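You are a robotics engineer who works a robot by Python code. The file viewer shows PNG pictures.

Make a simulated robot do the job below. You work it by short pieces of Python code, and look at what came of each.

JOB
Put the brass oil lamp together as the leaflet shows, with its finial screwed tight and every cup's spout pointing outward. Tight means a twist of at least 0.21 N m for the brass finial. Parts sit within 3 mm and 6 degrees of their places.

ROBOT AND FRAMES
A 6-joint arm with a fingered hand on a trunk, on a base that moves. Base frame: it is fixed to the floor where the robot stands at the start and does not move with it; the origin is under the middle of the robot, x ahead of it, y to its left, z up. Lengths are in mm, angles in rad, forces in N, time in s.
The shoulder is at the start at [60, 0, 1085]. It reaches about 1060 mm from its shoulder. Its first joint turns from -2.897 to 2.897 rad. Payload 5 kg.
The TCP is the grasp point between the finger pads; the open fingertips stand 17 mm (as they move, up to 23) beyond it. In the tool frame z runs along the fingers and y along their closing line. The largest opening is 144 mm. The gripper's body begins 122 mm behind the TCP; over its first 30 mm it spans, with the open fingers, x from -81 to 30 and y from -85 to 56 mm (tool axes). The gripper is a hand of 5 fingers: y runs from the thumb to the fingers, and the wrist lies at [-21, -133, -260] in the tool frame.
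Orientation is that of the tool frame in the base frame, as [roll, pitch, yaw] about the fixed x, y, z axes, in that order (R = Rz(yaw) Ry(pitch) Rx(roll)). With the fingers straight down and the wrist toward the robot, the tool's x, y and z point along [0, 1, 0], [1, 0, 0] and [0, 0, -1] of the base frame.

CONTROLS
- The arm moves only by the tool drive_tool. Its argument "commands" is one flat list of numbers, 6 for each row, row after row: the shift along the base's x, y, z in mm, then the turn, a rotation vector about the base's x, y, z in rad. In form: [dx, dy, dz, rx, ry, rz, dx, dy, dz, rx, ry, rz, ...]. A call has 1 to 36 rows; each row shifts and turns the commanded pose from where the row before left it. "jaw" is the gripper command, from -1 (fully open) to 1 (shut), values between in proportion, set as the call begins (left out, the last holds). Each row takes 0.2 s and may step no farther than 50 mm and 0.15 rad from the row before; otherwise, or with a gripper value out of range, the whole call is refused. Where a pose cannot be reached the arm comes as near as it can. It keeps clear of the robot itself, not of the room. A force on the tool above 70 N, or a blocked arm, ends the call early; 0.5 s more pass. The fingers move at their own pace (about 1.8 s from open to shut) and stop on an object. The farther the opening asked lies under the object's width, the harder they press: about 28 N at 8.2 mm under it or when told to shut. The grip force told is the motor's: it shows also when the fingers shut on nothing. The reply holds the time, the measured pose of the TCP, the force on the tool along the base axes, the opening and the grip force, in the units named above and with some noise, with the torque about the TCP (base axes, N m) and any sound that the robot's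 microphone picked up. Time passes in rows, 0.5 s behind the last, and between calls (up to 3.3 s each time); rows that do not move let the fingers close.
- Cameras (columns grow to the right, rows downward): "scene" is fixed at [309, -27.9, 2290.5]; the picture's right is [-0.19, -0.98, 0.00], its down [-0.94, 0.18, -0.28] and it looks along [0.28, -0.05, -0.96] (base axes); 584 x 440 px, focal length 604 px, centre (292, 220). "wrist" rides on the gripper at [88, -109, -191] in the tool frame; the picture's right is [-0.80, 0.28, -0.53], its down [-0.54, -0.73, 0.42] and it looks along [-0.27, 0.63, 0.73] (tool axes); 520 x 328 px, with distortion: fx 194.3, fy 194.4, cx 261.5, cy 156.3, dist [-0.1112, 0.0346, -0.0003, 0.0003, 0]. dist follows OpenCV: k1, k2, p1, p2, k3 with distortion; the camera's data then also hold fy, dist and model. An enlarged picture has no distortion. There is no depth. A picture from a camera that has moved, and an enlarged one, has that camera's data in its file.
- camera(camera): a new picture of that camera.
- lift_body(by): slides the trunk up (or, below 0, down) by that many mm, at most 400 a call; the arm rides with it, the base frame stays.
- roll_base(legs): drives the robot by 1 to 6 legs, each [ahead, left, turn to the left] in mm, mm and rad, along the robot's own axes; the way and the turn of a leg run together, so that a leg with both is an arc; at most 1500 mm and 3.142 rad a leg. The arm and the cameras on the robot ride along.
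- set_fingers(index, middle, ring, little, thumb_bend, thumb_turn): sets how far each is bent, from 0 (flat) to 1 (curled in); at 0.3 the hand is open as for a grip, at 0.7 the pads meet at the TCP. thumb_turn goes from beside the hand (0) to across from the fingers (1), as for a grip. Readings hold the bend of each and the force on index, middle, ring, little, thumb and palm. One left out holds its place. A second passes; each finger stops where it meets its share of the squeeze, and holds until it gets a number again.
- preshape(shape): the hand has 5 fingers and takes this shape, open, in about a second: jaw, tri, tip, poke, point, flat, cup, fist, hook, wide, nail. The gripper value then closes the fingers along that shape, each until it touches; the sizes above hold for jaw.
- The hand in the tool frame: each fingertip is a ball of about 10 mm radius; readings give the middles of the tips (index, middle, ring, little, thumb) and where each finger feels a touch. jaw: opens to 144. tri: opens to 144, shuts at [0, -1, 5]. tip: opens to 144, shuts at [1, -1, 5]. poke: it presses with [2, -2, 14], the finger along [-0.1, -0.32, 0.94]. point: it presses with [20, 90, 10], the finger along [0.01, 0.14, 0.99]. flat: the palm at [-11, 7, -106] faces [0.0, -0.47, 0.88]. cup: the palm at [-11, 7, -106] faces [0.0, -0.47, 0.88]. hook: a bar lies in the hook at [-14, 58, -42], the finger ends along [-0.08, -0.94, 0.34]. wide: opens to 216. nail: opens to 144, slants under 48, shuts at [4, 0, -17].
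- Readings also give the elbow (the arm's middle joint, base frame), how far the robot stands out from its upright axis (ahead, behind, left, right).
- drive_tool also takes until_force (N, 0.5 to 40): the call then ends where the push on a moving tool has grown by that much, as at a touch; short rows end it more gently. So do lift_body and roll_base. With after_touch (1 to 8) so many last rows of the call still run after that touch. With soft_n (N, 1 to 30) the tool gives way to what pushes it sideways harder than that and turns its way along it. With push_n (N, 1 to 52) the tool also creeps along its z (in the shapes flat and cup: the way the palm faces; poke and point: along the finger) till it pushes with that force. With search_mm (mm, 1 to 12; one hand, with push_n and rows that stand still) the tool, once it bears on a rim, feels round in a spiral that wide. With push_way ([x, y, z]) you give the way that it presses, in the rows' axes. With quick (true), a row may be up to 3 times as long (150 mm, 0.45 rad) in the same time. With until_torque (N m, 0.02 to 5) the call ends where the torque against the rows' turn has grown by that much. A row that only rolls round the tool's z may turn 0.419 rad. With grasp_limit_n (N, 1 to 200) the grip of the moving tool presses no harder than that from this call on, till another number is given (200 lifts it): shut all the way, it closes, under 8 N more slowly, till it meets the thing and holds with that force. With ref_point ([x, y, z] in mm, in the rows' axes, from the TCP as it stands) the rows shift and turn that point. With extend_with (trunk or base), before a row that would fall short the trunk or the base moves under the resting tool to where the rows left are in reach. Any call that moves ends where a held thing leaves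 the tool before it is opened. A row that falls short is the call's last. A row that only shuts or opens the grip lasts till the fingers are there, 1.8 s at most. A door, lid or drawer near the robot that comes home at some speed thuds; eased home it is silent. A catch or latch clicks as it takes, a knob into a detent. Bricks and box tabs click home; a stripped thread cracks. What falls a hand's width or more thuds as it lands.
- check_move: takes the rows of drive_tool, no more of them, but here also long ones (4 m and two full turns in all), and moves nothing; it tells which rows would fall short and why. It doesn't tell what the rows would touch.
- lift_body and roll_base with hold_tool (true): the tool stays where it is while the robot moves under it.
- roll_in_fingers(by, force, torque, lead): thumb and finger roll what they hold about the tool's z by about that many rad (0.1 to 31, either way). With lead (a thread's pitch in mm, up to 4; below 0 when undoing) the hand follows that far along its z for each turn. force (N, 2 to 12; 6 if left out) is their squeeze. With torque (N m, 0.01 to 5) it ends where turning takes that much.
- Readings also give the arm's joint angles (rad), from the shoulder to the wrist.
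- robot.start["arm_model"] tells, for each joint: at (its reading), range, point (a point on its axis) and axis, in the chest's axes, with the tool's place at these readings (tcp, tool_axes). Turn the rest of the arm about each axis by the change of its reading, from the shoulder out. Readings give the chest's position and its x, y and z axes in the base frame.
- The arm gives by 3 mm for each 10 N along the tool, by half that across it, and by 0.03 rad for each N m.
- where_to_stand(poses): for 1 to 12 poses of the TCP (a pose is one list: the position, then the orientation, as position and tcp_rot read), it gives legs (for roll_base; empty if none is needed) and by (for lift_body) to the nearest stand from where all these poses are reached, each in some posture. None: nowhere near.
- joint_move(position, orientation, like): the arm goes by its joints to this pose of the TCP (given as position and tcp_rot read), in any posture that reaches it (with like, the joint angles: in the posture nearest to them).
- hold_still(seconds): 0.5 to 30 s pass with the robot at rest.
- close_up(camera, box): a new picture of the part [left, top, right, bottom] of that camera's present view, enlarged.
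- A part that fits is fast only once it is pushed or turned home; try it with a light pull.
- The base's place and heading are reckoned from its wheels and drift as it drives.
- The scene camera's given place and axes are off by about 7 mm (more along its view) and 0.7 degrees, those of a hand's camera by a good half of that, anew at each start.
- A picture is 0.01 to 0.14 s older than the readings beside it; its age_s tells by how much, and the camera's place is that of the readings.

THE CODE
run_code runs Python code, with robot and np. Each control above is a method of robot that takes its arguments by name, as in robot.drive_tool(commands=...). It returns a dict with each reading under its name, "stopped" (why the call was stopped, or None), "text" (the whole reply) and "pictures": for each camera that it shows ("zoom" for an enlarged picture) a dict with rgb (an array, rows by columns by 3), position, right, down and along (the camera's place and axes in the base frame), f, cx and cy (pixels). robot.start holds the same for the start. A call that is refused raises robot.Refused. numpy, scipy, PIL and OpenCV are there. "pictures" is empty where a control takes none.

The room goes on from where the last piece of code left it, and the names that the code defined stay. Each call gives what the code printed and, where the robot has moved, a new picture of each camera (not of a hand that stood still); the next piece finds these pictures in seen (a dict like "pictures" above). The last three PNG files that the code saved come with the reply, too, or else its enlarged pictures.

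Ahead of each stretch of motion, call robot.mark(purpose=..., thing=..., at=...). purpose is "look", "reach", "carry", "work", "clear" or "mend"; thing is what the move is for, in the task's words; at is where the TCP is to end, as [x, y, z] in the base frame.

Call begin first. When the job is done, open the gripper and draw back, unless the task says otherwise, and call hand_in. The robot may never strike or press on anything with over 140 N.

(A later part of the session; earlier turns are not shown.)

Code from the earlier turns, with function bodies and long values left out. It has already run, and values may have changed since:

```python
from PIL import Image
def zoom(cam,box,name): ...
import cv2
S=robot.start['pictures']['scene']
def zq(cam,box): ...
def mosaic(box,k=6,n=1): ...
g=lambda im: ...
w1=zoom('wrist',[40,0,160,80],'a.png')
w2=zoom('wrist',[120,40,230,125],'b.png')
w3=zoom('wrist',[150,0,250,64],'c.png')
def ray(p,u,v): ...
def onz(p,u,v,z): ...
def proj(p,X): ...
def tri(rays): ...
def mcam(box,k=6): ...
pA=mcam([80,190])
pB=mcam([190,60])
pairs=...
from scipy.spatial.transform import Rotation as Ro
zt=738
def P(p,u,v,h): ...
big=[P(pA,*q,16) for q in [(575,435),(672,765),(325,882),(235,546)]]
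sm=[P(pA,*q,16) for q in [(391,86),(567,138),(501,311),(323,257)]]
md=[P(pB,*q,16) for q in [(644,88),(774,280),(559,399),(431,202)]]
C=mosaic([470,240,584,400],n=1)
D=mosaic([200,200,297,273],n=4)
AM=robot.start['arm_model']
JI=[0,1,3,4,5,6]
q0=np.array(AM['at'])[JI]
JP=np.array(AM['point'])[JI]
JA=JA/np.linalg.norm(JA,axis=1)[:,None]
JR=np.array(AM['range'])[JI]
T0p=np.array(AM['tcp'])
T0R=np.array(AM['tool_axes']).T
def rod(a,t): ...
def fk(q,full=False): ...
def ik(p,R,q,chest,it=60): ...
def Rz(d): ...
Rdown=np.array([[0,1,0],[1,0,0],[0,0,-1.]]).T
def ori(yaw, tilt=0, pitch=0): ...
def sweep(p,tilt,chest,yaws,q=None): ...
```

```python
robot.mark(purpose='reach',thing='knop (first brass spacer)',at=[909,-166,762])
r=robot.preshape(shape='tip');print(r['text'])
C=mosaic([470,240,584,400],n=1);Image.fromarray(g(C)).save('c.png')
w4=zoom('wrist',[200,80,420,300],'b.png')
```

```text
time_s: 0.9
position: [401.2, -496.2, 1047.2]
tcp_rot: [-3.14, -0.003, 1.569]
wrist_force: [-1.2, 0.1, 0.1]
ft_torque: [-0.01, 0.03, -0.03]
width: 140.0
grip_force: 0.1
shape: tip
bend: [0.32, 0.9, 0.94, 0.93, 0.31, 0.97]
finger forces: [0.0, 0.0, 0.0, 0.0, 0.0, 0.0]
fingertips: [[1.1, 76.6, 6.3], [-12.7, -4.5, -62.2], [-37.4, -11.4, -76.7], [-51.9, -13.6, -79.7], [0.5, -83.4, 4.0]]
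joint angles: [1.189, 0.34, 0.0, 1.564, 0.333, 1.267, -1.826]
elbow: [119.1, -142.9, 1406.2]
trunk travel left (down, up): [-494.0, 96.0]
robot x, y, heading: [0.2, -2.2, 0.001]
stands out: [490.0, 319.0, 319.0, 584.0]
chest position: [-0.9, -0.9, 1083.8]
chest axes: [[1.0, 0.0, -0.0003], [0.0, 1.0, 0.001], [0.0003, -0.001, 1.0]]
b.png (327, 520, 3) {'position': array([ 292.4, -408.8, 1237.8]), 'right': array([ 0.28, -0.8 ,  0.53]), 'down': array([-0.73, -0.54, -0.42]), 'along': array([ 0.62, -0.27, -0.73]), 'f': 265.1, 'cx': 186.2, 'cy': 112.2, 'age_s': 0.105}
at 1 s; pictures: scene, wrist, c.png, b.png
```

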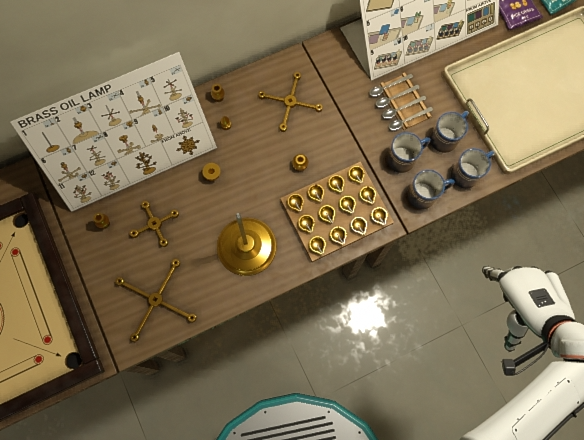

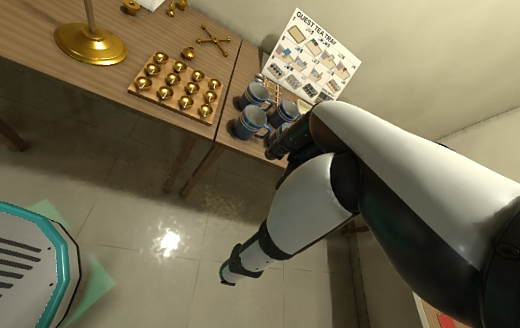

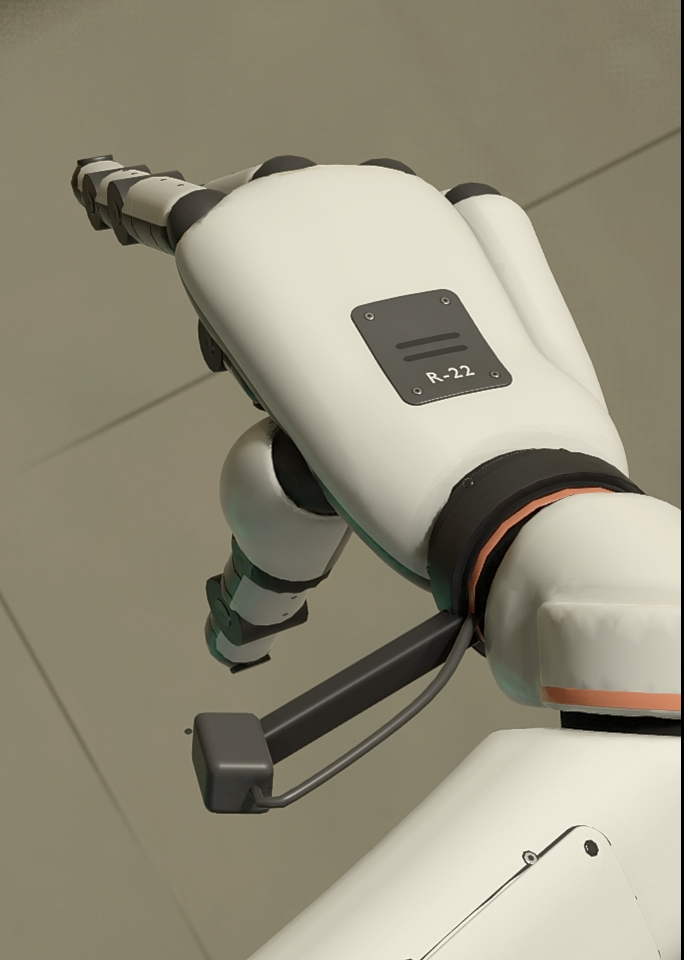

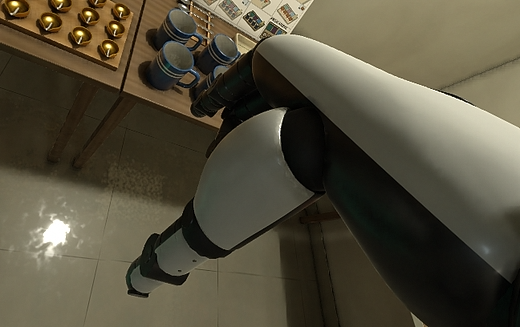

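```python
def pose(r): return np.array(r['position'],float),Ro.from_euler('xyz',r['tcp_rot']).as_matrix()
tp,tR=pose(r)
pC=mcam([470,240])
def t2b(v): return tp+np.array(v,float)@tR.T
def b2t(v): return (np.array(v,float)-tp)@tR
print('idx tip',proj(pC,t2b([1.1,76.6,6.3])),'thumb',proj(pC,t2b([0.5,-83.4,4])),'cam',proj(pC,t2b([88,-109,-191])))
pc2=dict(pC);off=np.array([95,185])-proj(pC,t2b([1.1,76.6,6.3]));off2=np.array([237,640])-proj(pC,t2b([0.5,-83.4,4]));print(off,off2)
pc2['cx']+=off2[0]/2+off[0]/2;pc2['cy']+=off[1]/2+off2[1]/2
for nm,a,b in [('idxDIP',(112,195),(220,88)),('idxPIP',(135,208),(238,77)),('idxK',(197,215),(275,62)),('thIP',(245,608),(165,260)),('thMCP',(252,560),(200,228)),('thbase',(300,470),(303,150))]:
    X,e=tri([ray(pc2,*a),ray(w4,*b)]);print(nm,b2t(X),e)
for nm,a,z in [('mK',(287,180),-84),('rK',(388,182),-86),('lK',(475,205),-95),('palm edge',(235,350),-110),('palm edge2',(330,490),-150),('wrist',(530,560),-190),('cam',(232,762),-205),('bar',(465,625),-195)]:
    print(nm,b2t(onz(pc2,*a,tp[2]-z)))
```

```text
idx tip [151.3  192.51] thumb [288.1  648.88] cam [265.89 742.35]
[-56.3   -7.51] [-51.1   -8.88]
idxDIP [ 12.88  65.7  -39.62] [1.6569992808861354, 1.6569992808860523]
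idxPIP [ 16.25  56.04 -68.14] [2.863260131795783, 2.8632601317957977]
idxK [  12.42   45.36 -104.6 ] [2.066745066252461, 2.0667450662522784]
thIP [  0.22 -74.29 -14.2 ] [0.6149969335013843, 0.6149969335014815]
thMCP [ 10.62 -61.55 -61.54] [1.8435386689268323, 1.8435386689268467]
thbase [  15.73  -40.1  -131.06] [1.4991258210362972, 1.4991258210362919]
mK [-25.77  54.05 -84.16]
rK [-56.91  47.04 -86.25]
lK [-78.    33.51 -95.29]
palm edge [  17.37    1.59 -109.95]
palm edge2 [  17.69  -47.6  -149.87]
wrist [ -16.11  -79.19 -189.92]
cam [  89.7  -117.15 -204.55]
bar [  10.04  -93.29 -194.82]
at 1 s; pictures: none, as the robot has not moved
```

```python
def caps(lst,step=8):
    P_=[];R_=[]
    for a,b,ra,rb in lst:
        a=np.array(a,float);b=np.array(b,float);n=max(2,int(np.linalg.norm(b-a)/step)+1)
        for s in np.linspace(0,1,n):P_.append(a+(b-a)*s);R_.append(ra+(rb-ra)*s)
    return np.array(P_),np.array(R_)
def handmodel(w):
    h=w/2+10
    it=(1,h,6);idp=(6,h*0.6+26,-19);ip=(12,h*0.35+42,-45);ik_=(17,42,-92)
    tt=(0,-h,5);ti=(3,-h*0.7-19,-22);tm=(8,-h*0.35-35,-60);tb=(8,-42,-120)
    l=[(it,idp,10,11),(idp,ip,11,12),(ip,ik_,12,14),(tt,ti,10,12),(ti,tm,12,14),(tm,tb,15,24)]
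    for K,Pp,D,T in [((-12,45,-85),(-13,30,-30),(-13,2,-37),(-13,-4.5,-62)),((-40,42,-88),(-38,22,-36),(-38,-5,-48),(-37,-11,-77)),((-68,32,-95),(-60,14,-48),(-55,-8,-58),(-52,-14,-80))]:
        l+=[(K,Pp,13,12),(Pp,D,12,11),(D,T,11,10)]
    for x in (8,-15,-40,-62): l.append(((x,35,-102),(x*0.6-5,-65,-165),20,24))
    l+=[((-16,-70,-178),(-21,-110,-230),36,42),((-21,-133,-260),(-21,-134,-261),58,58),((10,-93,-195),(88,-114,-200),10,10),((89,-112,-196),(92,-118,-204),20,20)]
    return caps(l)
def armmodel(q,chest):
    a,b,pts,ax=fk(q,True)
    return caps([(pts[1]+chest,pts[2]+chest,65,65),(pts[2]+chest,pts[4]+chest,65,55)],25)
LC=np.array([708,17.]);TZ=[836,910,984];TR=[106.5,83,58.6];TA=[0,45,0]
def lampmodel(cups=(),tiers=3,skip=None):
    l=[((*LC,780),(*LC,1000),19,19),((*LC,1000),(*LC,1015),24,24),((*LC,1025),(*LC,1065),15,10)]
    for t in range(tiers):
        for k in range(4):
            a=np.radians(TA[t]+90*k);e=LC+TR[t]*np.array([np.cos(a),np.sin(a)])
            if (t,k)==skip:continue
            l+=[((*LC,TZ[t]-8),(*e,TZ[t]-8),7,7),((*e,TZ[t]-11),(*e,TZ[t]-5),11,11)]
            if (t,k) in cups:
                for b in np.arange(0,6.28,0.6):
                    c=e+15*np.array([np.cos(b),np.sin(b)]);l.append(((*c,TZ[t]+11),(*c,TZ[t]+12),7,7))
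                c=e+27*np.array([np.cos(a),np.sin(a)]);l.append(((*c,TZ[t]+16),(*c,TZ[t]+17),5,5))
    return caps(l,6)
from scipy.spatial.distance import cdist
def clear(A_,B_):
    D=cdist(A_[0],B_[0])-A_[1][:,None]-B_[1][None];i=np.unravel_index(D.argmin(),D.shape);return D[i],A_[0][i[0]],B_[0][i[1]]
HM=handmodel(54)
for t in range(3):
    env=lampmodel(cups=[(a,k) for a in range(t+1) for k in range(4)],skip=(t,0))
    a=np.radians(TA[t]);e=np.r_[LC+TR[t]*np.array([np.cos(a),np.sin(a)]),TZ[t]+14]
    print('tier',t)
    for dl in (135,120,60,45,-45,-60,-120,-135):
        row=[]
        for tl in (-60,-50,-40,-30,-20,0,20):
            R=ori(TA[t]-dl,tl)
            row.append(min(clear((e+[0,0,dz]+(HM[0]-[0.5,0,5])@R.T,HM[1]),env)[0] for dz in(0,10,20)))
        print(dl,np.round(row))
```

```text
tier 0
135 [ 16.  13.  10.  -3. -20. -24. -27.]
120 [ 26.  24.  15.   1. -15. -27. -23.]
60 [ 26.  24.  21.  14.   3. -18. -41.]
45 [ 16.  13.  11.   9.   4. -15. -54.]
-45 [-31. -27. -38. -54. -29.  -7.   4.]
-60 [-33. -44. -44. -37. -22.   3.  12.]
-120 [-23. -25. -27. -27. -26.  -3.   4.]
-135 [-15. -23. -27. -24. -20.  -5.  -3.]
tier 1
135 [ 11.   8.   4.   1.  -3. -17. -19.]
120 [ 18.  16.  14.  10.   5. -24. -36.]
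60 [ 16.  15.  13.  10.   1. -19. -28.]
45 [  9.   7.   3.  -1.  -4. -17. -20.]
-45 [-23. -24. -29. -30. -23. -11.  -8.]
-60 [-31. -37. -41. -37. -17. -11.   2.]
-120 [-37. -37. -37. -30. -17. -19.  -2.]
-135 [-25. -24. -24. -24. -18. -14. -15.]
tier 2
135 [  7.   7.   7.   8.   3. -13. -18.]
120 [ 16.  16.  16.   9.  -2. -12. -25.]
60 [17. 17. 17. 17. 10. -1. -4.]
45 [ 7.  7.  7.  7.  7.  7. -3.]
-45 [-32. -27. -21. -21. -17.   4.   8.]
-60 [-19. -14. -10. -11.  -3.  15.  16.]
-120 [-16. -12.  -7.  -7.  -4.  14.  15.]
-135 [-24. -24. -20. -15. -17.   2.   7.]
at 1 s; pictures: none, as the robot has not moved
```

```python
def ikall(p,R,chest):
    # near-analytic seeds; returns distinct elbow-up solutions
    W=np.array(p)+R@np.array([-21,-133,-260.])-chest-[59.6,1,0]
    d=np.linalg.norm(W)
    if d>775 or d<280:return []
    q1=-np.arctan2(W[1],W[0]);el=np.arccos(np.clip((d*d-356**2-412**2)/(2*356*412),-1,1))
    q2=np.arccos(W[2]/d)-np.arctan2(412*np.sin(el),356+412*np.cos(el))-0.1
    out=[]
    for w in([0,1,0],[1.5,1.2,-2],[-1.5,1.2,2],[0,-1,0],[1.5,-1.2,-1],[-1.5,-1.2,1],[0,1.5,-2.5],[0,1.5,2.5],[2.5,1,0],[-2.5,1,0]):
        q,e=ik(p,R,np.clip([q1,q2,el+0.2]+w,JR[:,0],JR[:,1]),chest,40)
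        if e<0.5 and not any(np.abs(q-o).max()<0.1 for o in out):out.append(q)
    return out
tasks={'knop':([909,-166,762],-45,22),'rodtop':([708,17,1060],-45,22),'rodlow':([708,17,800],-45,22),'big':([612,269,750],8,22),'big2':([612,269,750],-82,22),'lvase':([841,378,785],-20,22),
'mid':([1099,-175,750],-70,22),'mid2':([1099,-175,750],20,22),'midplace':([708,17,905],0,22),'midplace2':([708,17,905],-90,22),'fvase':([1153,22,785],-5,15),'finial':([1064,15,772],0,0),'finplace':([708,17,1050],0,0),
'pickB near':([672,-165,767],75,-45),'pickB far':([843,-307,767],75,-45),'pickD near':([672,-165,767],135,-45),'pickD far':([796,-131,767],135,-45)}
for t,ps,dl in [(0,0,60),(0,90,120),(0,180,120),(0,270,120),(1,45,120),(1,45,60),(1,135,120),(1,225,120),(1,315,60),(1,315,120),(2,0,60),(2,90,120),(2,180,120),(2,270,120)]:
    a=np.radians(ps);tasks[f'cup{t} {ps} {dl}']=(np.r_[LC+TR[t]*np.array([np.cos(a),np.sin(a)]),TZ[t]+14],ps-dl,-45)
for ch in ([220,0,1084],[220,0,900]):
    print(ch);ch=np.array(ch,float)
    for k,(p,y,t) in tasks.items():
        print(k,[o for o in ikall(p,ori(y,t),ch) if o[4]>0])
```

```text
[220, 0, 1084]
knop []
rodtop [array([-0.11, -0.52,  2.48, -0.72,  0.66,  1.23])]
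rodlow []
big []
big2 []
lvase [array([-0.67,  0.66,  1.91, -1.88,  0.43,  2.7 ])]
mid [array([ 0.14,  1.08,  1.19, -1.2 ,  0.54,  1.96])]
mid2 []
midplace [array([ 0.33, -0.02,  2.51,  1.26,  0.59, -1.59])]
midplace2 [array([-0.45,  0.06,  2.41, -1.28,  1.11,  2.56])]
fvase [array([ 0.07,  1.23,  0.78,  0.27,  0.59, -0.35])]
finial [array([ 0.01,  0.94,  1.32, -0.04,  0.28, -0.11])]
finplace [array([ 0.02, -0.4 ,  2.35, -0.14,  0.63, -0.2 ])]
pickB near [array([0.91, 0.55, 2.44, 1.26, 1.13, 1.99])]
pickB far [array([0.82, 0.83, 1.76, 1.06, 1.14, 2.48])]
pickD near [array([0.8 , 0.82, 1.79, 0.09, 1.68, 1.96])]
pickD far [array([0.61, 0.95, 1.51, 0.19, 1.74, 2.11])]
cup0 0 60 [array([-0.34,  0.91,  1.32, -1.39,  1.92,  0.77])]
cup0 90 120 [array([-0.7 ,  0.62,  1.86, -1.36,  1.58,  1.03])]
cup0 180 120 []
cup0 270 120 [array([ 0.58,  0.68,  1.75, -0.05,  1.89,  1.94])]
cup1 45 120 [array([-0.38,  0.83,  1.26, -1.44,  2.33,  0.63])]
cup1 45 60 [array([-0.6 ,  0.4 ,  1.98, -1.5 ,  1.39,  0.88])]
cup1 135 120 []
cup1 225 120 [array([0.73, 0.05, 2.48, 0.62, 1.44, 2.34])]
cup1 315 60 [array([-0.06,  0.9 ,  1.13, -1.51,  2.61,  0.56])]
cup1 315 120 [array([ 0.25,  0.89,  1.16, -1.01,  2.79,  1.12])]
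cup2 0 60 [array([-0.36,  0.58,  1.49, -1.49,  2.11,  0.56])]
cup2 90 120 [array([-0.63,  0.29,  1.92, -1.44,  1.74,  0.71])]
cup2 180 120 []
cup2 270 120 [array([ 0.51,  0.38,  1.8 , -0.13,  2.16,  1.98])]
[220, 0, 900]
knop [array([0.33, 0.29, 1.98, 0.  , 0.16, 0.5 ])]
rodtop [array([-0.11, -0.55,  2.05, -0.66,  1.16,  0.8 ])]
rodlow []
big []
big2 [array([-1.1 ,  0.2 ,  2.14, -1.11,  1.53,  2.56])]
lvase [array([-0.67,  0.32,  1.87, -1.05,  0.54,  1.75])]
mid [array([ 0.14,  0.8 ,  1.2 , -0.91,  0.74,  1.51])]
mid2 []
midplace [array([ 0.33, -0.35,  2.28,  0.49,  0.93, -0.86])]
midplace2 [array([-0.45, -0.25,  2.2 , -1.22,  1.53,  1.96])]
fvase [array([ 0.08,  1.03,  0.68,  0.04,  0.92, -0.28])]
finial [array([ 0.01,  0.69,  1.26, -0.15,  0.63, -0.18])]
finplace [array([ 0.02, -0.43,  1.92, -0.31,  1.18, -0.35])]
pickB near [array([ 0.91, -0.04,  2.49,  0.88,  1.25,  2.59])]
pickB far [array([0.82, 0.47, 1.79, 0.83, 1.26, 2.81])]
pickD near [array([ 0.8 ,  0.45,  1.82, -0.1 ,  2.06,  1.96])]
pickD far [array([0.61, 0.63, 1.54, 0.04, 2.05, 2.15])]
cup0 0 60 [array([-0.34,  0.68,  1.24, -1.61,  2.26,  0.35])]
cup0 90 120 [array([-0.7 ,  0.32,  1.79, -1.47,  1.9 ,  0.59])]
cup0 180 120 []
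cup0 270 120 [array([ 0.58,  0.39,  1.68, -0.3 ,  2.37,  1.85])]
cup1 45 120 []
cup1 45 60 [array([-0.6 ,  0.15,  1.81, -1.49,  1.66,  0.39])]
cup1 135 120 [array([-0.8 , -0.43,  2.38, -1.44,  1.34,  0.34])]
cup1 225 120 [array([ 0.73, -0.3 ,  2.28,  0.35,  1.85,  2.63])]
cup1 315 60 []
cup1 315 120 []
cup2 0 60 [array([-0.36,  0.47,  1.2 , -1.93,  2.63, -0.1 ])]
cup2 90 120 [array([-0.63,  0.12,  1.67, -1.64,  2.12,  0.18])]
cup2 180 120 [array([ 0.1 , -0.9 ,  2.45,  0.28,  0.83, -1.87])]
cup2 270 120 []
at 1 s; pictures: none, as the robot has not moved
```

```python
def ik1(p,R,chest):
    W=np.array(p)+R@np.array([-21,-133,-260.])-chest-[59.6,1,0]
    d=np.linalg.norm(W)
    if d>775 or d<280:return None
    q1=-np.arctan2(W[1],W[0]);el=np.arccos(np.clip((d*d-356**2-412**2)/(2*356*412),-1,1))
    q2=np.arccos(W[2]/d)-np.arctan2(412*np.sin(el),356+412*np.cos(el))-0.1
    for w in([0,1,0],[1.3,1.2,-2],[-1.3,1.2,1.5],[0,1.5,-2.5],[0.5,1.5,2.3]):
        q,e=ik(p,R,np.clip([q1,q2,el+0.2]+w,JR[:,0],JR[:,1]),chest,25)
        if e<0.5 and q[4]>0:return q
def marg(q):
    if q is None:return -1
    return min(np.min(q-JR[:,0]),np.min(JR[:,1]-q),q[4]-0.15,q[2]-0.4)
def best(alts,ch):
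    return max(((min(marg(ik1(p,ori(y,t),ch)) for p,y,t in a),i) for i,a in enumerate(alts)))
rodp=lambda y,zl:[([708,17,1060],y,22),([708,17,zl],y,22)]
G={'knop':[[([909,-166,762],y,22)]+rodp(y2,800) for y,y2 in((0,0),(20,20),(20,45))],
'big':[[([612,269,750],y,22)]+rodp(y2,830) for y,y2 in((8,45),(8,-45),(-82,-45),(98,45))],
'lvase':[[([841,378,785],y,22)] for y in(0,30)],
'mid':[[([1099,-175,750],y,22)]+rodp(y2,905) for y,y2 in((-70,0),(20,0))],
'fvase':[[([1153,22,785],-5,15)]],'fin':[[([1064,15,772],0,0),([708,17,1050],0,0)]]}
import time
t0=time.time()
for bx in(180,220):
  for by in(0,-70):
    for z in(800,900,1000):
        ch=np.array([bx,by,z],float);print(ch,{k:(round(float(m),2),i) for k,v in G.items() for m,i in [best(v,ch)]})
print(time.time()-t0)
def cp(t,ps,dl,tl=-45):
    a=np.radians(ps);return (np.r_[LC+TR[t]*np.array([np.cos(a),np.sin(a)]),TZ[t]+24],ps-dl,tl)
G2={f'{t}-{ps}':[[cp(t,ps,120)],[cp(t,ps,60)]] for t in range(3) for ps in np.arange(4)*90+TA[t]}
G2['pB']=[[([672,-165,767],75,-45),([843,-307,767],75,-45),([718,-340,767],75,-45),([796,-131,767],75,-45)]]
G2['pD']=[[([672,-165,767],135,-45),([796,-131,767],135,-45)]]
for bx in(100,200):
    for z in(950,1050,1150):
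        ch=np.array([bx,-40,z],float);print(ch,{k:(round(float(m),2),i) for k,v in G2.items() for m,i in [best(v,ch)]})
```

```text
[180.   0. 800.] {'knop': (0.62, 2), 'big': (0.62, 3), 'lvase': (0.69, 1), 'mid': (0.42, 0), 'fvase': (-1.0, 0), 'fin': (0.45, 0)}
[180.   0. 900.] {'knop': (0.64, 2), 'big': (0.67, 3), 'lvase': (0.51, 1), 'mid': (0.38, 0), 'fvase': (-1.0, 0), 'fin': (0.59, 0)}
[ 180.    0. 1000.] {'knop': (0.58, 2), 'big': (0.59, 3), 'lvase': (0.38, 1), 'mid': (0.23, 0), 'fvase': (-1.0, 0), 'fin': (0.38, 0)}
[180. -70. 800.] {'knop': (0.7, 2), 'big': (0.75, 3), 'lvase': (0.67, 1), 'mid': (0.46, 0), 'fvase': (-1.0, 0), 'fin': (0.43, 0)}
[180. -70. 900.] {'knop': (0.58, 2), 'big': (0.61, 3), 'lvase': (0.47, 1), 'mid': (0.34, 0), 'fvase': (-1.0, 0), 'fin': (0.6, 0)}
[ 180.  -70. 1000.] {'knop': (0.52, 2), 'big': (0.53, 3), 'lvase': (0.33, 1), 'mid': (0.2, 0), 'fvase': (-1.0, 0), 'fin': (0.4, 0)}
[220.   0. 800.] {'knop': (0.62, 2), 'big': (0.62, 3), 'lvase': (0.64, 1), 'mid': (0.5, 0), 'fvase': (-1.0, 0), 'fin': (0.71, 0)}
[220.   0. 900.] {'knop': (0.52, 2), 'big': (0.55, 3), 'lvase': (0.45, 1), 'mid': (0.28, 0), 'fvase': (0.28, 0), 'fin': (0.48, 0)}
[ 220.    0. 1000.] {'knop': (0.46, 2), 'big': (0.47, 3), 'lvase': (0.33, 1), 'mid': (0.13, 0), 'fvase': (0.39, 0), 'fin': (0.27, 0)}
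[220. -70. 800.] {'knop': (0.58, 2), 'big': (0.64, 3), 'lvase': (0.6, 1), 'mid': (0.46, 0), 'fvase': (-0.19, 0), 'fin': (0.69, 0)}
[220. -70. 900.] {'knop': (0.45, 2), 'big': (0.49, 3), 'lvase': (0.4, 1), 'mid': (0.25, 0), 'fvase': (0.3, 0), 'fin': (0.5, 0)}
[ 220.  -70. 1000.] {'knop': (0.39, 2), 'big': (0.4, 3), 'lvase': (0.26, 1), 'mid': (0.09, 0), 'fvase': (0.41, 0), 'fin': (0.29, 0)}
1.9079334735870361
[100. -40. 950.] {'0-0': (-1.0, 1), '0-90': (0.94, 0), '0-180': (0.32, 1), '0-270': (0.57, 0), '1-45': (1.0, 1), '1-135': (0.43, 0), '1-225': (0.22, 1), '1-315': (-1.0, 1), '2-0': (-1.0, 1), '2-90': (0.79, 0), '2-180': (0.24, 0), '2-270': (0.26, 0), 'pB': (0.07, 0), 'pD': (0.68, 0)}
[ 100.  -40. 1050.] {'0-0': (-1.0, 1), '0-90': (0.98, 0), '0-180': (0.27, 1), '0-270': (0.79, 0), '1-45': (1.07, 1), '1-135': (0.33, 0), '1-225': (0.56, 1), '1-315': (-1.0, 1), '2-0': (0.23, 1), '2-90': (0.98, 0), '2-180': (0.33, 1), '2-270': (0.57, 0), 'pB': (0.25, 0), 'pD': (0.71, 0)}
[ 100.  -40. 1150.] {'0-0': (-1.0, 1), '0-90': (0.95, 0), '0-180': (0.31, 1), '0-270': (0.93, 0), '1-45': (1.04, 1), '1-135': (0.31, 0), '1-225': (0.8, 1), '1-315': (-1.0, 1), '2-0': (0.4, 1), '2-90': (1.07, 0), '2-180': (0.43, 1), '2-270': (0.79, 0), 'pB': (0.37, 0), 'pD': (0.6, 0)}
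[200. -40. 950.] {'0-0': (0.56, 1), '0-90': (0.89, 0), '0-180': (0.06, 1), '0-270': (0.69, 0), '1-45': (0.83, 1), '1-135': (0.23, 0), '1-225': (0.36, 1), '1-315': (-1.0, 1), '2-0': (0.21, 1), '2-90': (0.76, 0), '2-180': (0.3, 1), '2-270': (0.34, 0), 'pB': (0.01, 0), 'pD': (0.68, 0)}
[ 200.  -40. 1050.] {'0-0': (0.75, 1), '0-90': (0.85, 0), '0-180': (0.01, 1), '0-270': (0.8, 0), '1-45': (0.74, 1), '1-135': (0.11, 0), '1-225': (0.7, 1), '1-315': (-1.0, 1), '2-0': (0.53, 1), '2-90': (0.82, 0), '2-180': (0.23, 1), '2-270': (0.65, 0), 'pB': (0.05, 0), 'pD': (0.71, 0)}
[ 200.  -40. 1150.] {'0-0': (0.72, 1), '0-90': (0.88, 0), '0-180': (0.05, 1), '0-270': (0.83, 0), '1-45': (0.72, 1), '1-135': (0.09, 0), '1-225': (0.69, 1), '1-315': (0.26, 0), '2-0': (0.76, 1), '2-90': (0.75, 0), '2-180': (0.14, 1), '2-270': (0.73, 0), 'pB': (0.16, 0), 'pD': (0.8, 0)}
at 1 s; pictures: none, as the robot has not moved
```

```python
robot.mark(purpose='reach',thing='knop (first brass spacer)',at=[909,-166,762])
r=robot.roll_base(legs=[[215,-28,0]]);print(r['text'])
r2=robot.camera(camera='wrist');print(r2.keys(),r2['text'])
```

```text
time_s: 2.9
position: [616.3, -523.4, 1046.2]
tcp_rot: [-3.14, -0.003, 1.569]
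wrist_force: [0.2, -1.6, 0.6]
ft_torque: [0.01, 0.03, 0.01]
width: 140.0
grip_force: 0.0
shape: tip
bend: [0.32, 0.93, 0.95, 0.96, 0.32, 0.97]
finger forces: [0.0, 0.0, 0.0, 0.0, 0.0, 0.1]
fingertips: [[1.1, 76.6, 6.3], [-12.9, -5.3, -67.8], [-35.7, -10.2, -78.7], [-53.0, -11.7, -88.3], [0.5, -83.4, 4.0]]
joint angles: [1.189, 0.342, 0.0, 1.562, 0.333, 1.269, -1.827]
elbow: [335.2, -173.6, 1403.2]
trunk travel left (down, up): [-494.0, 96.0]
robot x, y, heading: [217.6, -25.7, -0.003]
stands out: [490.0, 319.0, 319.0, 584.0]
chest position: [216.4, -29.5, 1084.4]
chest axes: [[1.0, -0.0016, -0.0004], [0.0016, 1.0, 0.0011], [0.0004, -0.0011, 1.0]]
dict_keys(['stopped', 'text', 'taken', 'pictures']) taken
at 3 s; pictures: scene, wrist
```

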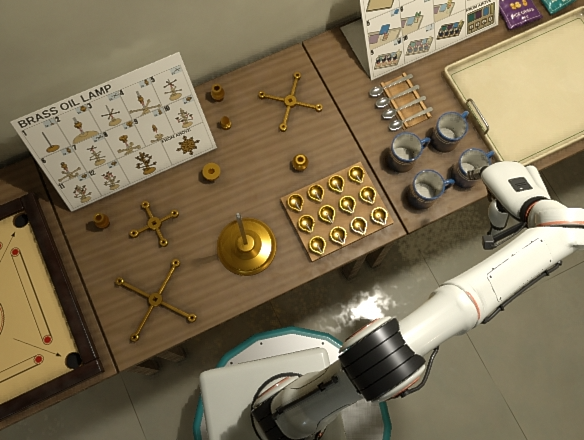

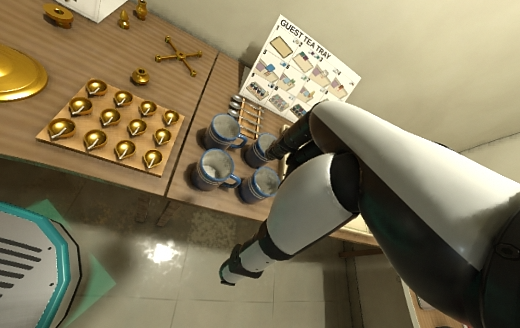

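```python
def cur(cam): return robot.camera(camera=cam)['pictures'][cam]
def look(cam,X,half,base=None,n=1):
    # enlarged picture around 3D point X, about +-half mm
    p=base or cur(cam)
    X=np.array(X,float);o=p['position'];d=(X-o)/np.linalg.norm(X-o)
    a=np.cross(d,p['down']);a/=np.linalg.norm(a);b=np.cross(d,a)
    uv=proj(p,[X+half*s for s in(a,-a,b,-b)]);H_,W_=p['rgb'].shape[:2]
    l,t=uv.min(0);r_,b_=uv.max(0)
    l=max(l,0);t=max(t,0);r_=min(r_,W_);b_=min(b_,H_)
    if r_-l<4 or b_-t<4 or d@p['along']<0.3:return None
    mw,mh=(W_/6,H_/6) if cam=='scene' else (W_/9,H_/9)
    if r_-l<mw: c=np.clip((l+r_)/2,mw/2,W_-mw/2);l,r_=c-mw/2,c+mw/2
    if b_-t<mh: c=np.clip((t+b_)/2,mh/2,H_-mh/2);t,b_=c-mh/2,c+mh/2
    zs=[zq(cam,[float(l),float(t),float(r_),float(b_)]) for _ in range(n)]
    z=dict(zs[0]);z['rgb']=np.mean([a['rgb'] for a in zs],0).astype(np.uint8);z['cam']=cam
    return z
def ortho(p,c,half,res=0.15,R=np.eye(3)):
    n=int(2*half/res);s=(np.arange(n)+.5)*res-half
    # image up = +x, image right = -y
    X=np.array(c,float)+(-s[:,None,None])*R[:,0]+(-s[None,:,None])*R[:,1]
    uv=proj(p,X.reshape(-1,3)).reshape(n,n,2).astype(np.float32)-0.5
    return cv2.remap(p['rgb'],uv[...,0],uv[...,1],cv2.INTER_CUBIC)
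def sheet(ims,name,cols=4,gam=True):
    h=max(i.shape[0] for i in ims);w=max(i.shape[1] for i in ims);rows=(len(ims)+cols-1)//cols
    o=np.zeros((rows*h,min(cols,len(ims))*w,3),np.uint8)
    for k,i in enumerate(ims):o[k//cols*h:k//cols*h+i.shape[0],k%cols*w:k%cols*w+i.shape[1]]=i
    Image.fromarray(g(o) if gam else o).save(name)
pw=cur('wrist')
print({a:b for a,b in pw.items() if a!='rgb'})
v1={}
for k,X,h in [('mid',[1101,-180,752],105),('knop',[910,-168,765],35),('collar',[925,72,760],35),('fin',[1066,12,765],40),('fvase',[1155,20,770],40),('tray',[757,-236,767],150),('base',[709,16,760],80)]:
    v1[k]=look('wrist',X,h,pw);print(k,v1[k]['f'],v1[k]['position'])
sheet([v['rgb'] for v in v1.values()],'a.png',3)
```

```text
{'position': array([ 508.2, -437.3, 1238.2]), 'right': array([ 0.28, -0.8 ,  0.53]), 'down': array([-0.73, -0.54, -0.42]), 'along': array([ 0.62, -0.27, -0.73]), 'f': 194.3, 'cx': 261.5, 'cy': 156.3, 'fy': 194.4, 'dist': array([-0.11,  0.03, -0.  ,  0.  ,  0.  ]), 'model': 'radial', 'age_s': 0.086}
mid 878.5 [ 508.2 -437.3 1238.2]
knop 1498.5 [ 508.2 -437.3 1238.2]
collar 1546.0 [ 508.2 -437.3 1238.2]
fin 1482.2 [ 508.2 -437.3 1238.2]
fvase 1447.5 [ 508.2 -437.3 1238.2]
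tray 472.5 [ 508.2 -437.3 1238.2]
base 579.8 [ 508.2 -437.3 1238.2]
at 3 s; pictures: a.png
```

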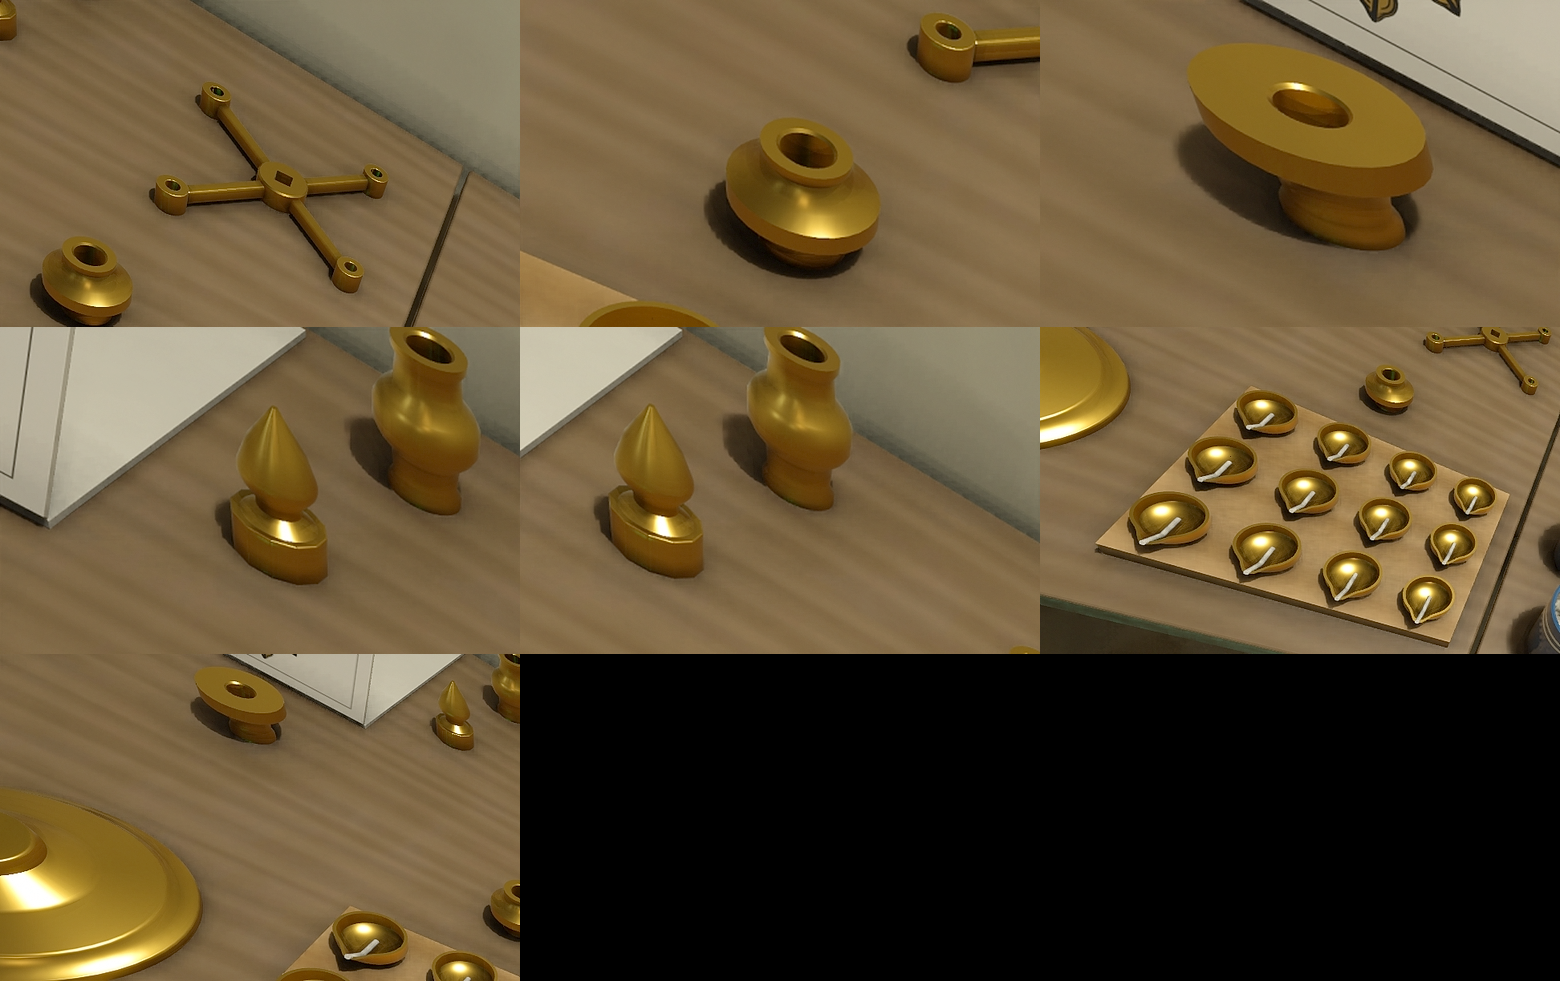

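```python
from scipy.ndimage import map_coordinates,gaussian_filter
def grads(im,sig=1.2):
    f=np.sqrt(im.astype(np.float32)+4)
    f=np.stack([gaussian_filter(f[...,i],sig) for i in range(3)],-1)
    gy,gx=np.gradient(f,axis=(0,1));return gx,gy
def fitcirc(p,c,radii,search=12,ang=None,res=0.15,R=np.eye(3),clip=0.25,free=True):
    half=max(radii)+search+3
    im=ortho(p,c,half,res,R);n=im.shape[0];gx,gy=grads(im,1.5)
    th=np.linspace(0,2*np.pi,120,endpoint=False) if ang is None else np.radians(ang)  # base heading
    dx=-np.sin(th);dy=-np.cos(th)
    K=int(search/res);m=half/res-0.5
    sc=np.zeros((2*K+1,2*K+1),np.float32)
    for rr in radii:
        for a,b in zip(dx,dy):
            x=int(round(m+a*rr/res));y=int(round(m+b*rr/res))
            sl=(slice(y-K,y+K+1),slice(x-K,x+K+1))
            gr=np.linalg.norm(gx[sl]*a+gy[sl]*b,axis=-1);gt=np.linalg.norm(gx[sl]*b-gy[sl]*a,axis=-1)
            sc+=np.minimum(np.maximum(gr-gt,0),clip)
    sc=gaussian_filter(sc,1.0);iy,ix=np.unravel_index(sc.argmax(),sc.shape);x0=m+ix-K;y0=m+iy-K
    rad=list(radii)
    for w in(0.7,0.45):
        rows=[];bs=[];ws=[]
        for j,rr in enumerate(rad):
            s=np.arange(-w,w+1e-6,0.05);X=x0+np.outer(dx,rr+s)/res;Y=y0+np.outer(dy,rr+s)/res
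            G=np.sqrt(sum((map_coordinates(gx[...,k],[Y,X],order=1)*dx[:,None]+map_coordinates(gy[...,k],[Y,X],order=1)*dy[:,None])**2 for k in range(3)))
            i=G.argmax(1);ok=(i>0)&(i<len(s)-1)
            for t in np.where(ok)[0]:
                e=np.zeros(2+len(rad));e[:2]=dx[t],dy[t];e[2+j]=1;rows.append(e);bs.append(s[i[t]]);ws.append(min(G[t,i[t]],clip)/clip)
        if len(rows)<10:return None
        Am=np.array(rows);bs=np.array(bs);ws=np.array(ws);wr=ws.copy()
        reg=np.eye(Am.shape[1])*0.1
        if not free:reg[2:,2:]*=1e4
        for _ in range(6):
            x=np.linalg.solve(Am.T@(Am*wr[:,None])+reg,Am.T@(bs*wr));e=bs-Am@x;wr=ws/(1+(e/0.15)**2)
        x0+=x[0]/res;y0+=x[1]/res;rad=list(np.array(rad)+x[2:])
    C=np.array(c,float)-(y0-m)*res*R[:,0]-(x0-m)*res*R[:,1]
    vis=im.copy()
    for rr in rad:
        for a,b in list(zip(dx,dy))[::3]:cv2.circle(vis,(int(round(x0+a*rr/res)),int(round(y0+b*rr/res))),1,(0,0,255),-1)
    k=int((max(radii)+4)/res);vis=cv2.getRectSubPix(vis,(2*k,2*k),(float(x0),float(y0)))
    return dict(C=C,rad=np.array(rad),q=wr.sum()/(len(th)*len(rad)),vis=cv2.resize(vis,(220,220),interpolation=cv2.INTER_AREA),ray=ray(p,*proj(p,C)))
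LM={};LT={}
for nm,arr in(('big',big),('small',sm),('mid',md)):
    for i,x in enumerate(arr):LM[f'{nm}{i}']=np.array(x);LT[f'{nm}{i}']=([4.4,10],None)
c0=np.array([796.4,-130.8,770]);du=np.array([15.6,-58.7,0]);dv=np.array([-62.2,-17,0])
for j in range(3):
    for i in range(4):LM[f'cup{j*4+i}']=c0+i*du+j*dv;LT[f'cup{j*4+i}']=([18.7,20.7],np.arange(-110,141,3.))
for k,x,rr in[('lvase',[841.1,378.4,796],[8,12.8]),('fvase',[1152.9,22,796],[8,12.8]),('knop',[908.6,-165.7,780],[8,13]),('collar',[923.7,74.1,772],[8.3,23.6])]:LM[k]=np.array(x,float);LT[k]=(rr,None)
LM0={k:v.copy() for k,v in LM.items()}
ps=cur('scene');OBS={};ims=[]
for k in LM:
    z=look('scene',LM[k],30,ps,n=3);f=fitcirc(z,LM[k],LT[k][0],3,LT[k][1])
    OBS[('S',k)]=f['ray'];ims.append(f['vis']);print(k,f['C'],f['rad'],round(f['q'],2))
sheet(ims,'a.png',7)
```

```text
big0 [696.94 205.62 754.  ] [4.38 9.56] 0.79
big1 [548.03 184.55 754.  ] [4.38 9.56] 0.83
big2 [527.19 333.44 754.  ] [4.39 9.61] 0.86
big3 [676.15 354.66 754.  ] [4.41 9.61] 0.81
small0 [869.95 264.34 754.  ] [4.41 9.6 ] 0.78
small1 [830.98 190.81 754.  ] [4.38 9.58] 0.75
small2 [757.59 229.63 754.  ] [4.37 9.63] 0.85
small3 [796.54 303.14 754.  ] [4.38 9.62] 0.8
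mid0 [1174.01 -209.15  754.  ] [4.33 9.54] 0.79
mid1 [1063.75 -249.83  754.  ] [4.43 9.48] 0.76
mid2 [1023.38 -139.93  754.  ] [4.4  9.57] 0.77
mid3 [1133.61  -99.23  754.  ] [4.36 9.55] 0.8
cup0 [ 797.32 -131.46  770.  ] [18.56 20.82] 0.89
cup1 [ 812.97 -190.06  770.  ] [18.54 20.82] 0.88
cup2 [ 828.61 -248.65  770.  ] [18.52 20.81] 0.89
cup3 [ 844.25 -307.19  770.  ] [18.51 20.8 ] 0.87
cup4 [ 734.67 -148.22  770.  ] [18.54 20.83] 0.9
cup5 [ 750.34 -206.83  770.  ] [18.51 20.85] 0.9
cup6 [ 765.97 -265.4   770.  ] [18.47 20.84] 0.9
cup7 [ 781.65 -323.93  770.  ] [18.47 20.84] 0.9
cup8 [ 672.07 -165.04  770.  ] [18.51 20.86] 0.9
cup9 [ 687.71 -223.6   770.  ] [18.46 20.88] 0.89
cup10 [ 703.35 -282.11  770.  ] [18.44 20.89] 0.89
cup11 [ 719.01 -340.68  770.  ] [18.41 20.89] 0.89
lvase [840.9  378.24 796.  ] [ 7.93 13.23] 0.41
fvase [1151.75   21.81  796.  ] [ 7.77 12.88] 0.39
knop [ 907.71 -165.87  780.  ] [ 8.55 13.22] 0.88
collar [922.99  74.57 772.  ] [ 8.61 23.81] 0.8
at 3 s; pictures: a.png
```

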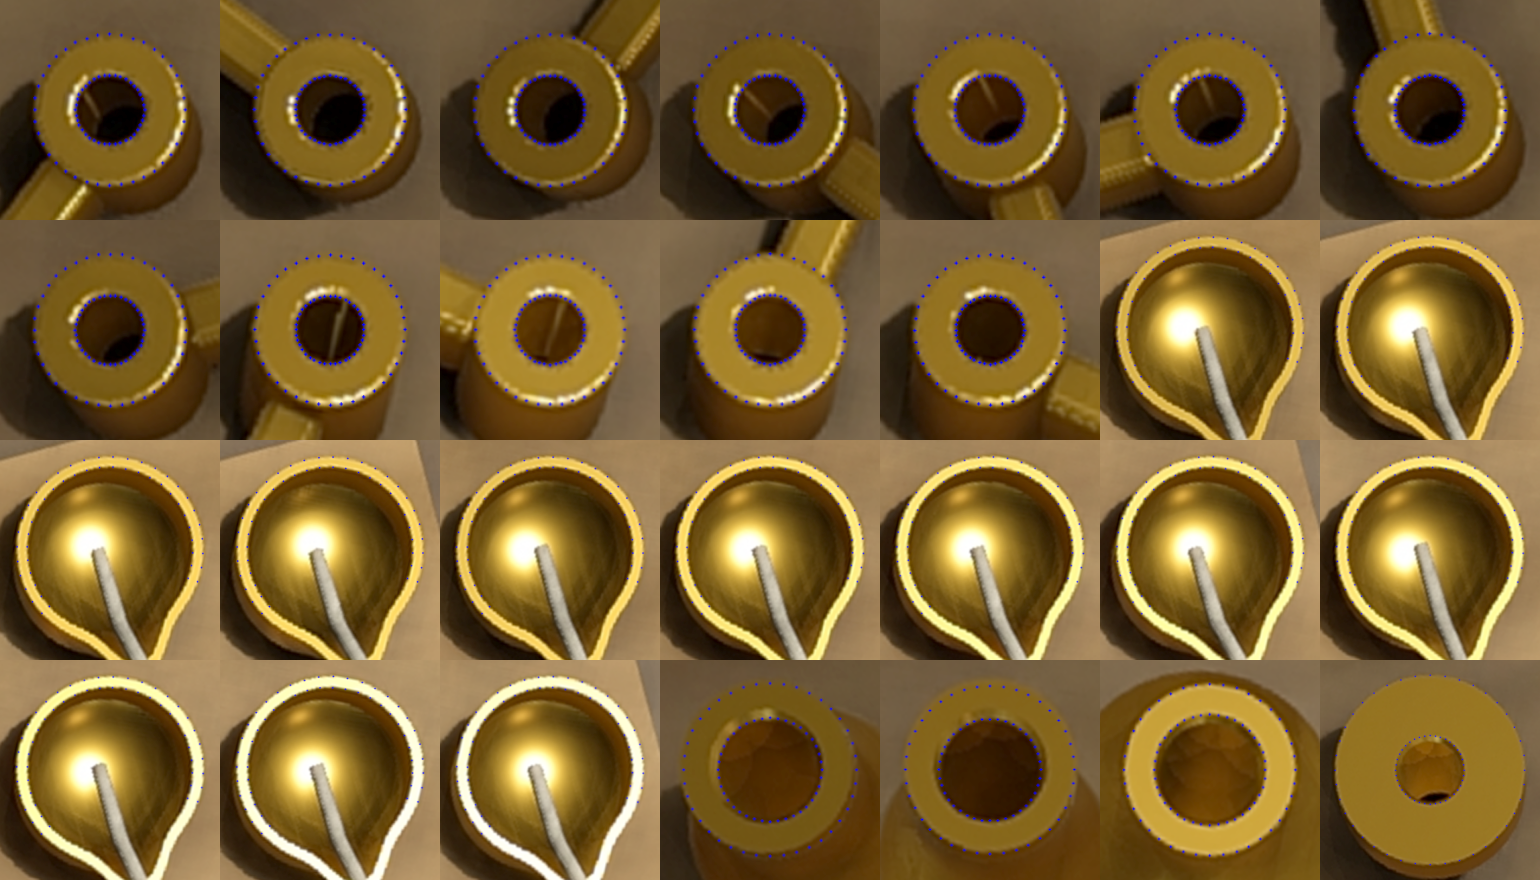

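```python
for k in LT:
    if k[:3] in('big','sma','mid'):LT[k]=([4.4,9.6],None)
    if k[:3]=='cup':LT[k]=([18.5,20.8],np.arange(-105,136,3.))
LT['lvase']=LT['fvase']=LT['knop']=([8.5,13.2],None);LT['collar']=([8.6,23.8],None)
ims=[]
for k in('lvase','fvase'):
    z=look('scene',LM[k],30,ps,n=3);f=fitcirc(z,LM[k],LT[k][0],3);OBS[('S',k)]=f['ray'];ims.append(f['vis']);print(k,f['C'],f['rad'],f['q'])
VIEWS={'S':{a:b for a,b in ps.items() if a!='rgb'}}
CAL={'S':np.zeros(6),'W':np.zeros(6)}
def camR(p):
    U,_,V=np.linalg.svd(np.array([p['right'],p['down'],p['along']]).T);return U@V
def corr(p,c=None):
    if c is None:c=CAL['S' if p['position'][2]>2000 else 'W']
    R=camR(p);R2=R@Ro.from_rotvec(c[3:]/1000).as_matrix();o=dict(p)
    o['position']=np.array(p['position'])+R@c[:3];o['right'],o['down'],o['along']=R2.T;return o
def observe(name,keys,search=4,qmin=0.35,show='a.png',cam='wrist'):
    pw=cur(cam);VIEWS[name]={a:b for a,b in pw.items() if a!='rgb'};ims=[];pc=corr(pw);out=[]
    for k in keys:
        d=LM[k]-pc['position'];d/=np.linalg.norm(d)
        if d@pc['along']<0.5:continue
        u,v=proj(pc,LM[k]);H_,W_=pw['rgb'].shape[:2]
        if not(4<u<W_-4 and 4<v<H_-4):continue
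        z=look(cam,LM[k],max(LT[k][0])+search+4,pc,n=2)
        if z is None:continue
        zc=corr(z);f=fitcirc(zc,LM[k],LT[k][0],search,LT[k][1])
        if f is None:continue
        ok=f['q']>qmin and np.abs(f['rad']-LT[k][0]).max()<0.6
        if ok:OBS[(name,k)]=ray(z,*proj(zc,f['C']))
        cv2.putText(f['vis'],k+('' if ok else ' X'),(2,14),0,0.5,(255,255,255),1);ims.append(f['vis']);out.append(f"{k} {np.round((f['C']-LM[k])[:2],1)} q{f['q']:.2f}{'' if ok else ' X'}")
    print('; '.join(out))
    if ims and show:sheet(ims,show,7)
sheet(ims,'b.png')
observe('v1',list(LM),search=16)
```

```text
lvase [841.34 378.83 796.  ] [ 8.66 13.1 ] 0.6731901803214903
fvase [1152.2   21.8  796. ] [ 8.38 12.98] 0.5954762445532024
mid0 [  5.7 -14.2] q0.52; mid1 [  4.1 -13.8] q0.54; mid2 [  3.2 -10.9] q0.51; mid3 [  4.6 -11.3] q0.52; cup0 [ 0.3 -6. ] q0.80 X; cup1 [ 0.6 -7.6] q0.76 X; cup2 [ 0.9 -9.5] q0.78 X; cup3 [  1.4 -11.6] q0.74 X; cup4 [-2.2 -5.4] q0.86 X; cup5 [-2.  -7.1] q0.83 X; cup6 [-1.6 -9.1] q0.83 X; cup7 [ -1.4 -11.2] q0.85 X; cup8 [-4.7 -4.7] q0.85 X; cup9 [-4.6 -6.5] q0.90 X; cup10 [-4.2 -8.6] q0.69 X; cup11 [ -4.1 -10.7] q0.87 X; knop [ 1.  -8.8] q0.79; collar [ 1.4 -4.4] q0.68
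at 3 s; pictures: b.png, a.png
```

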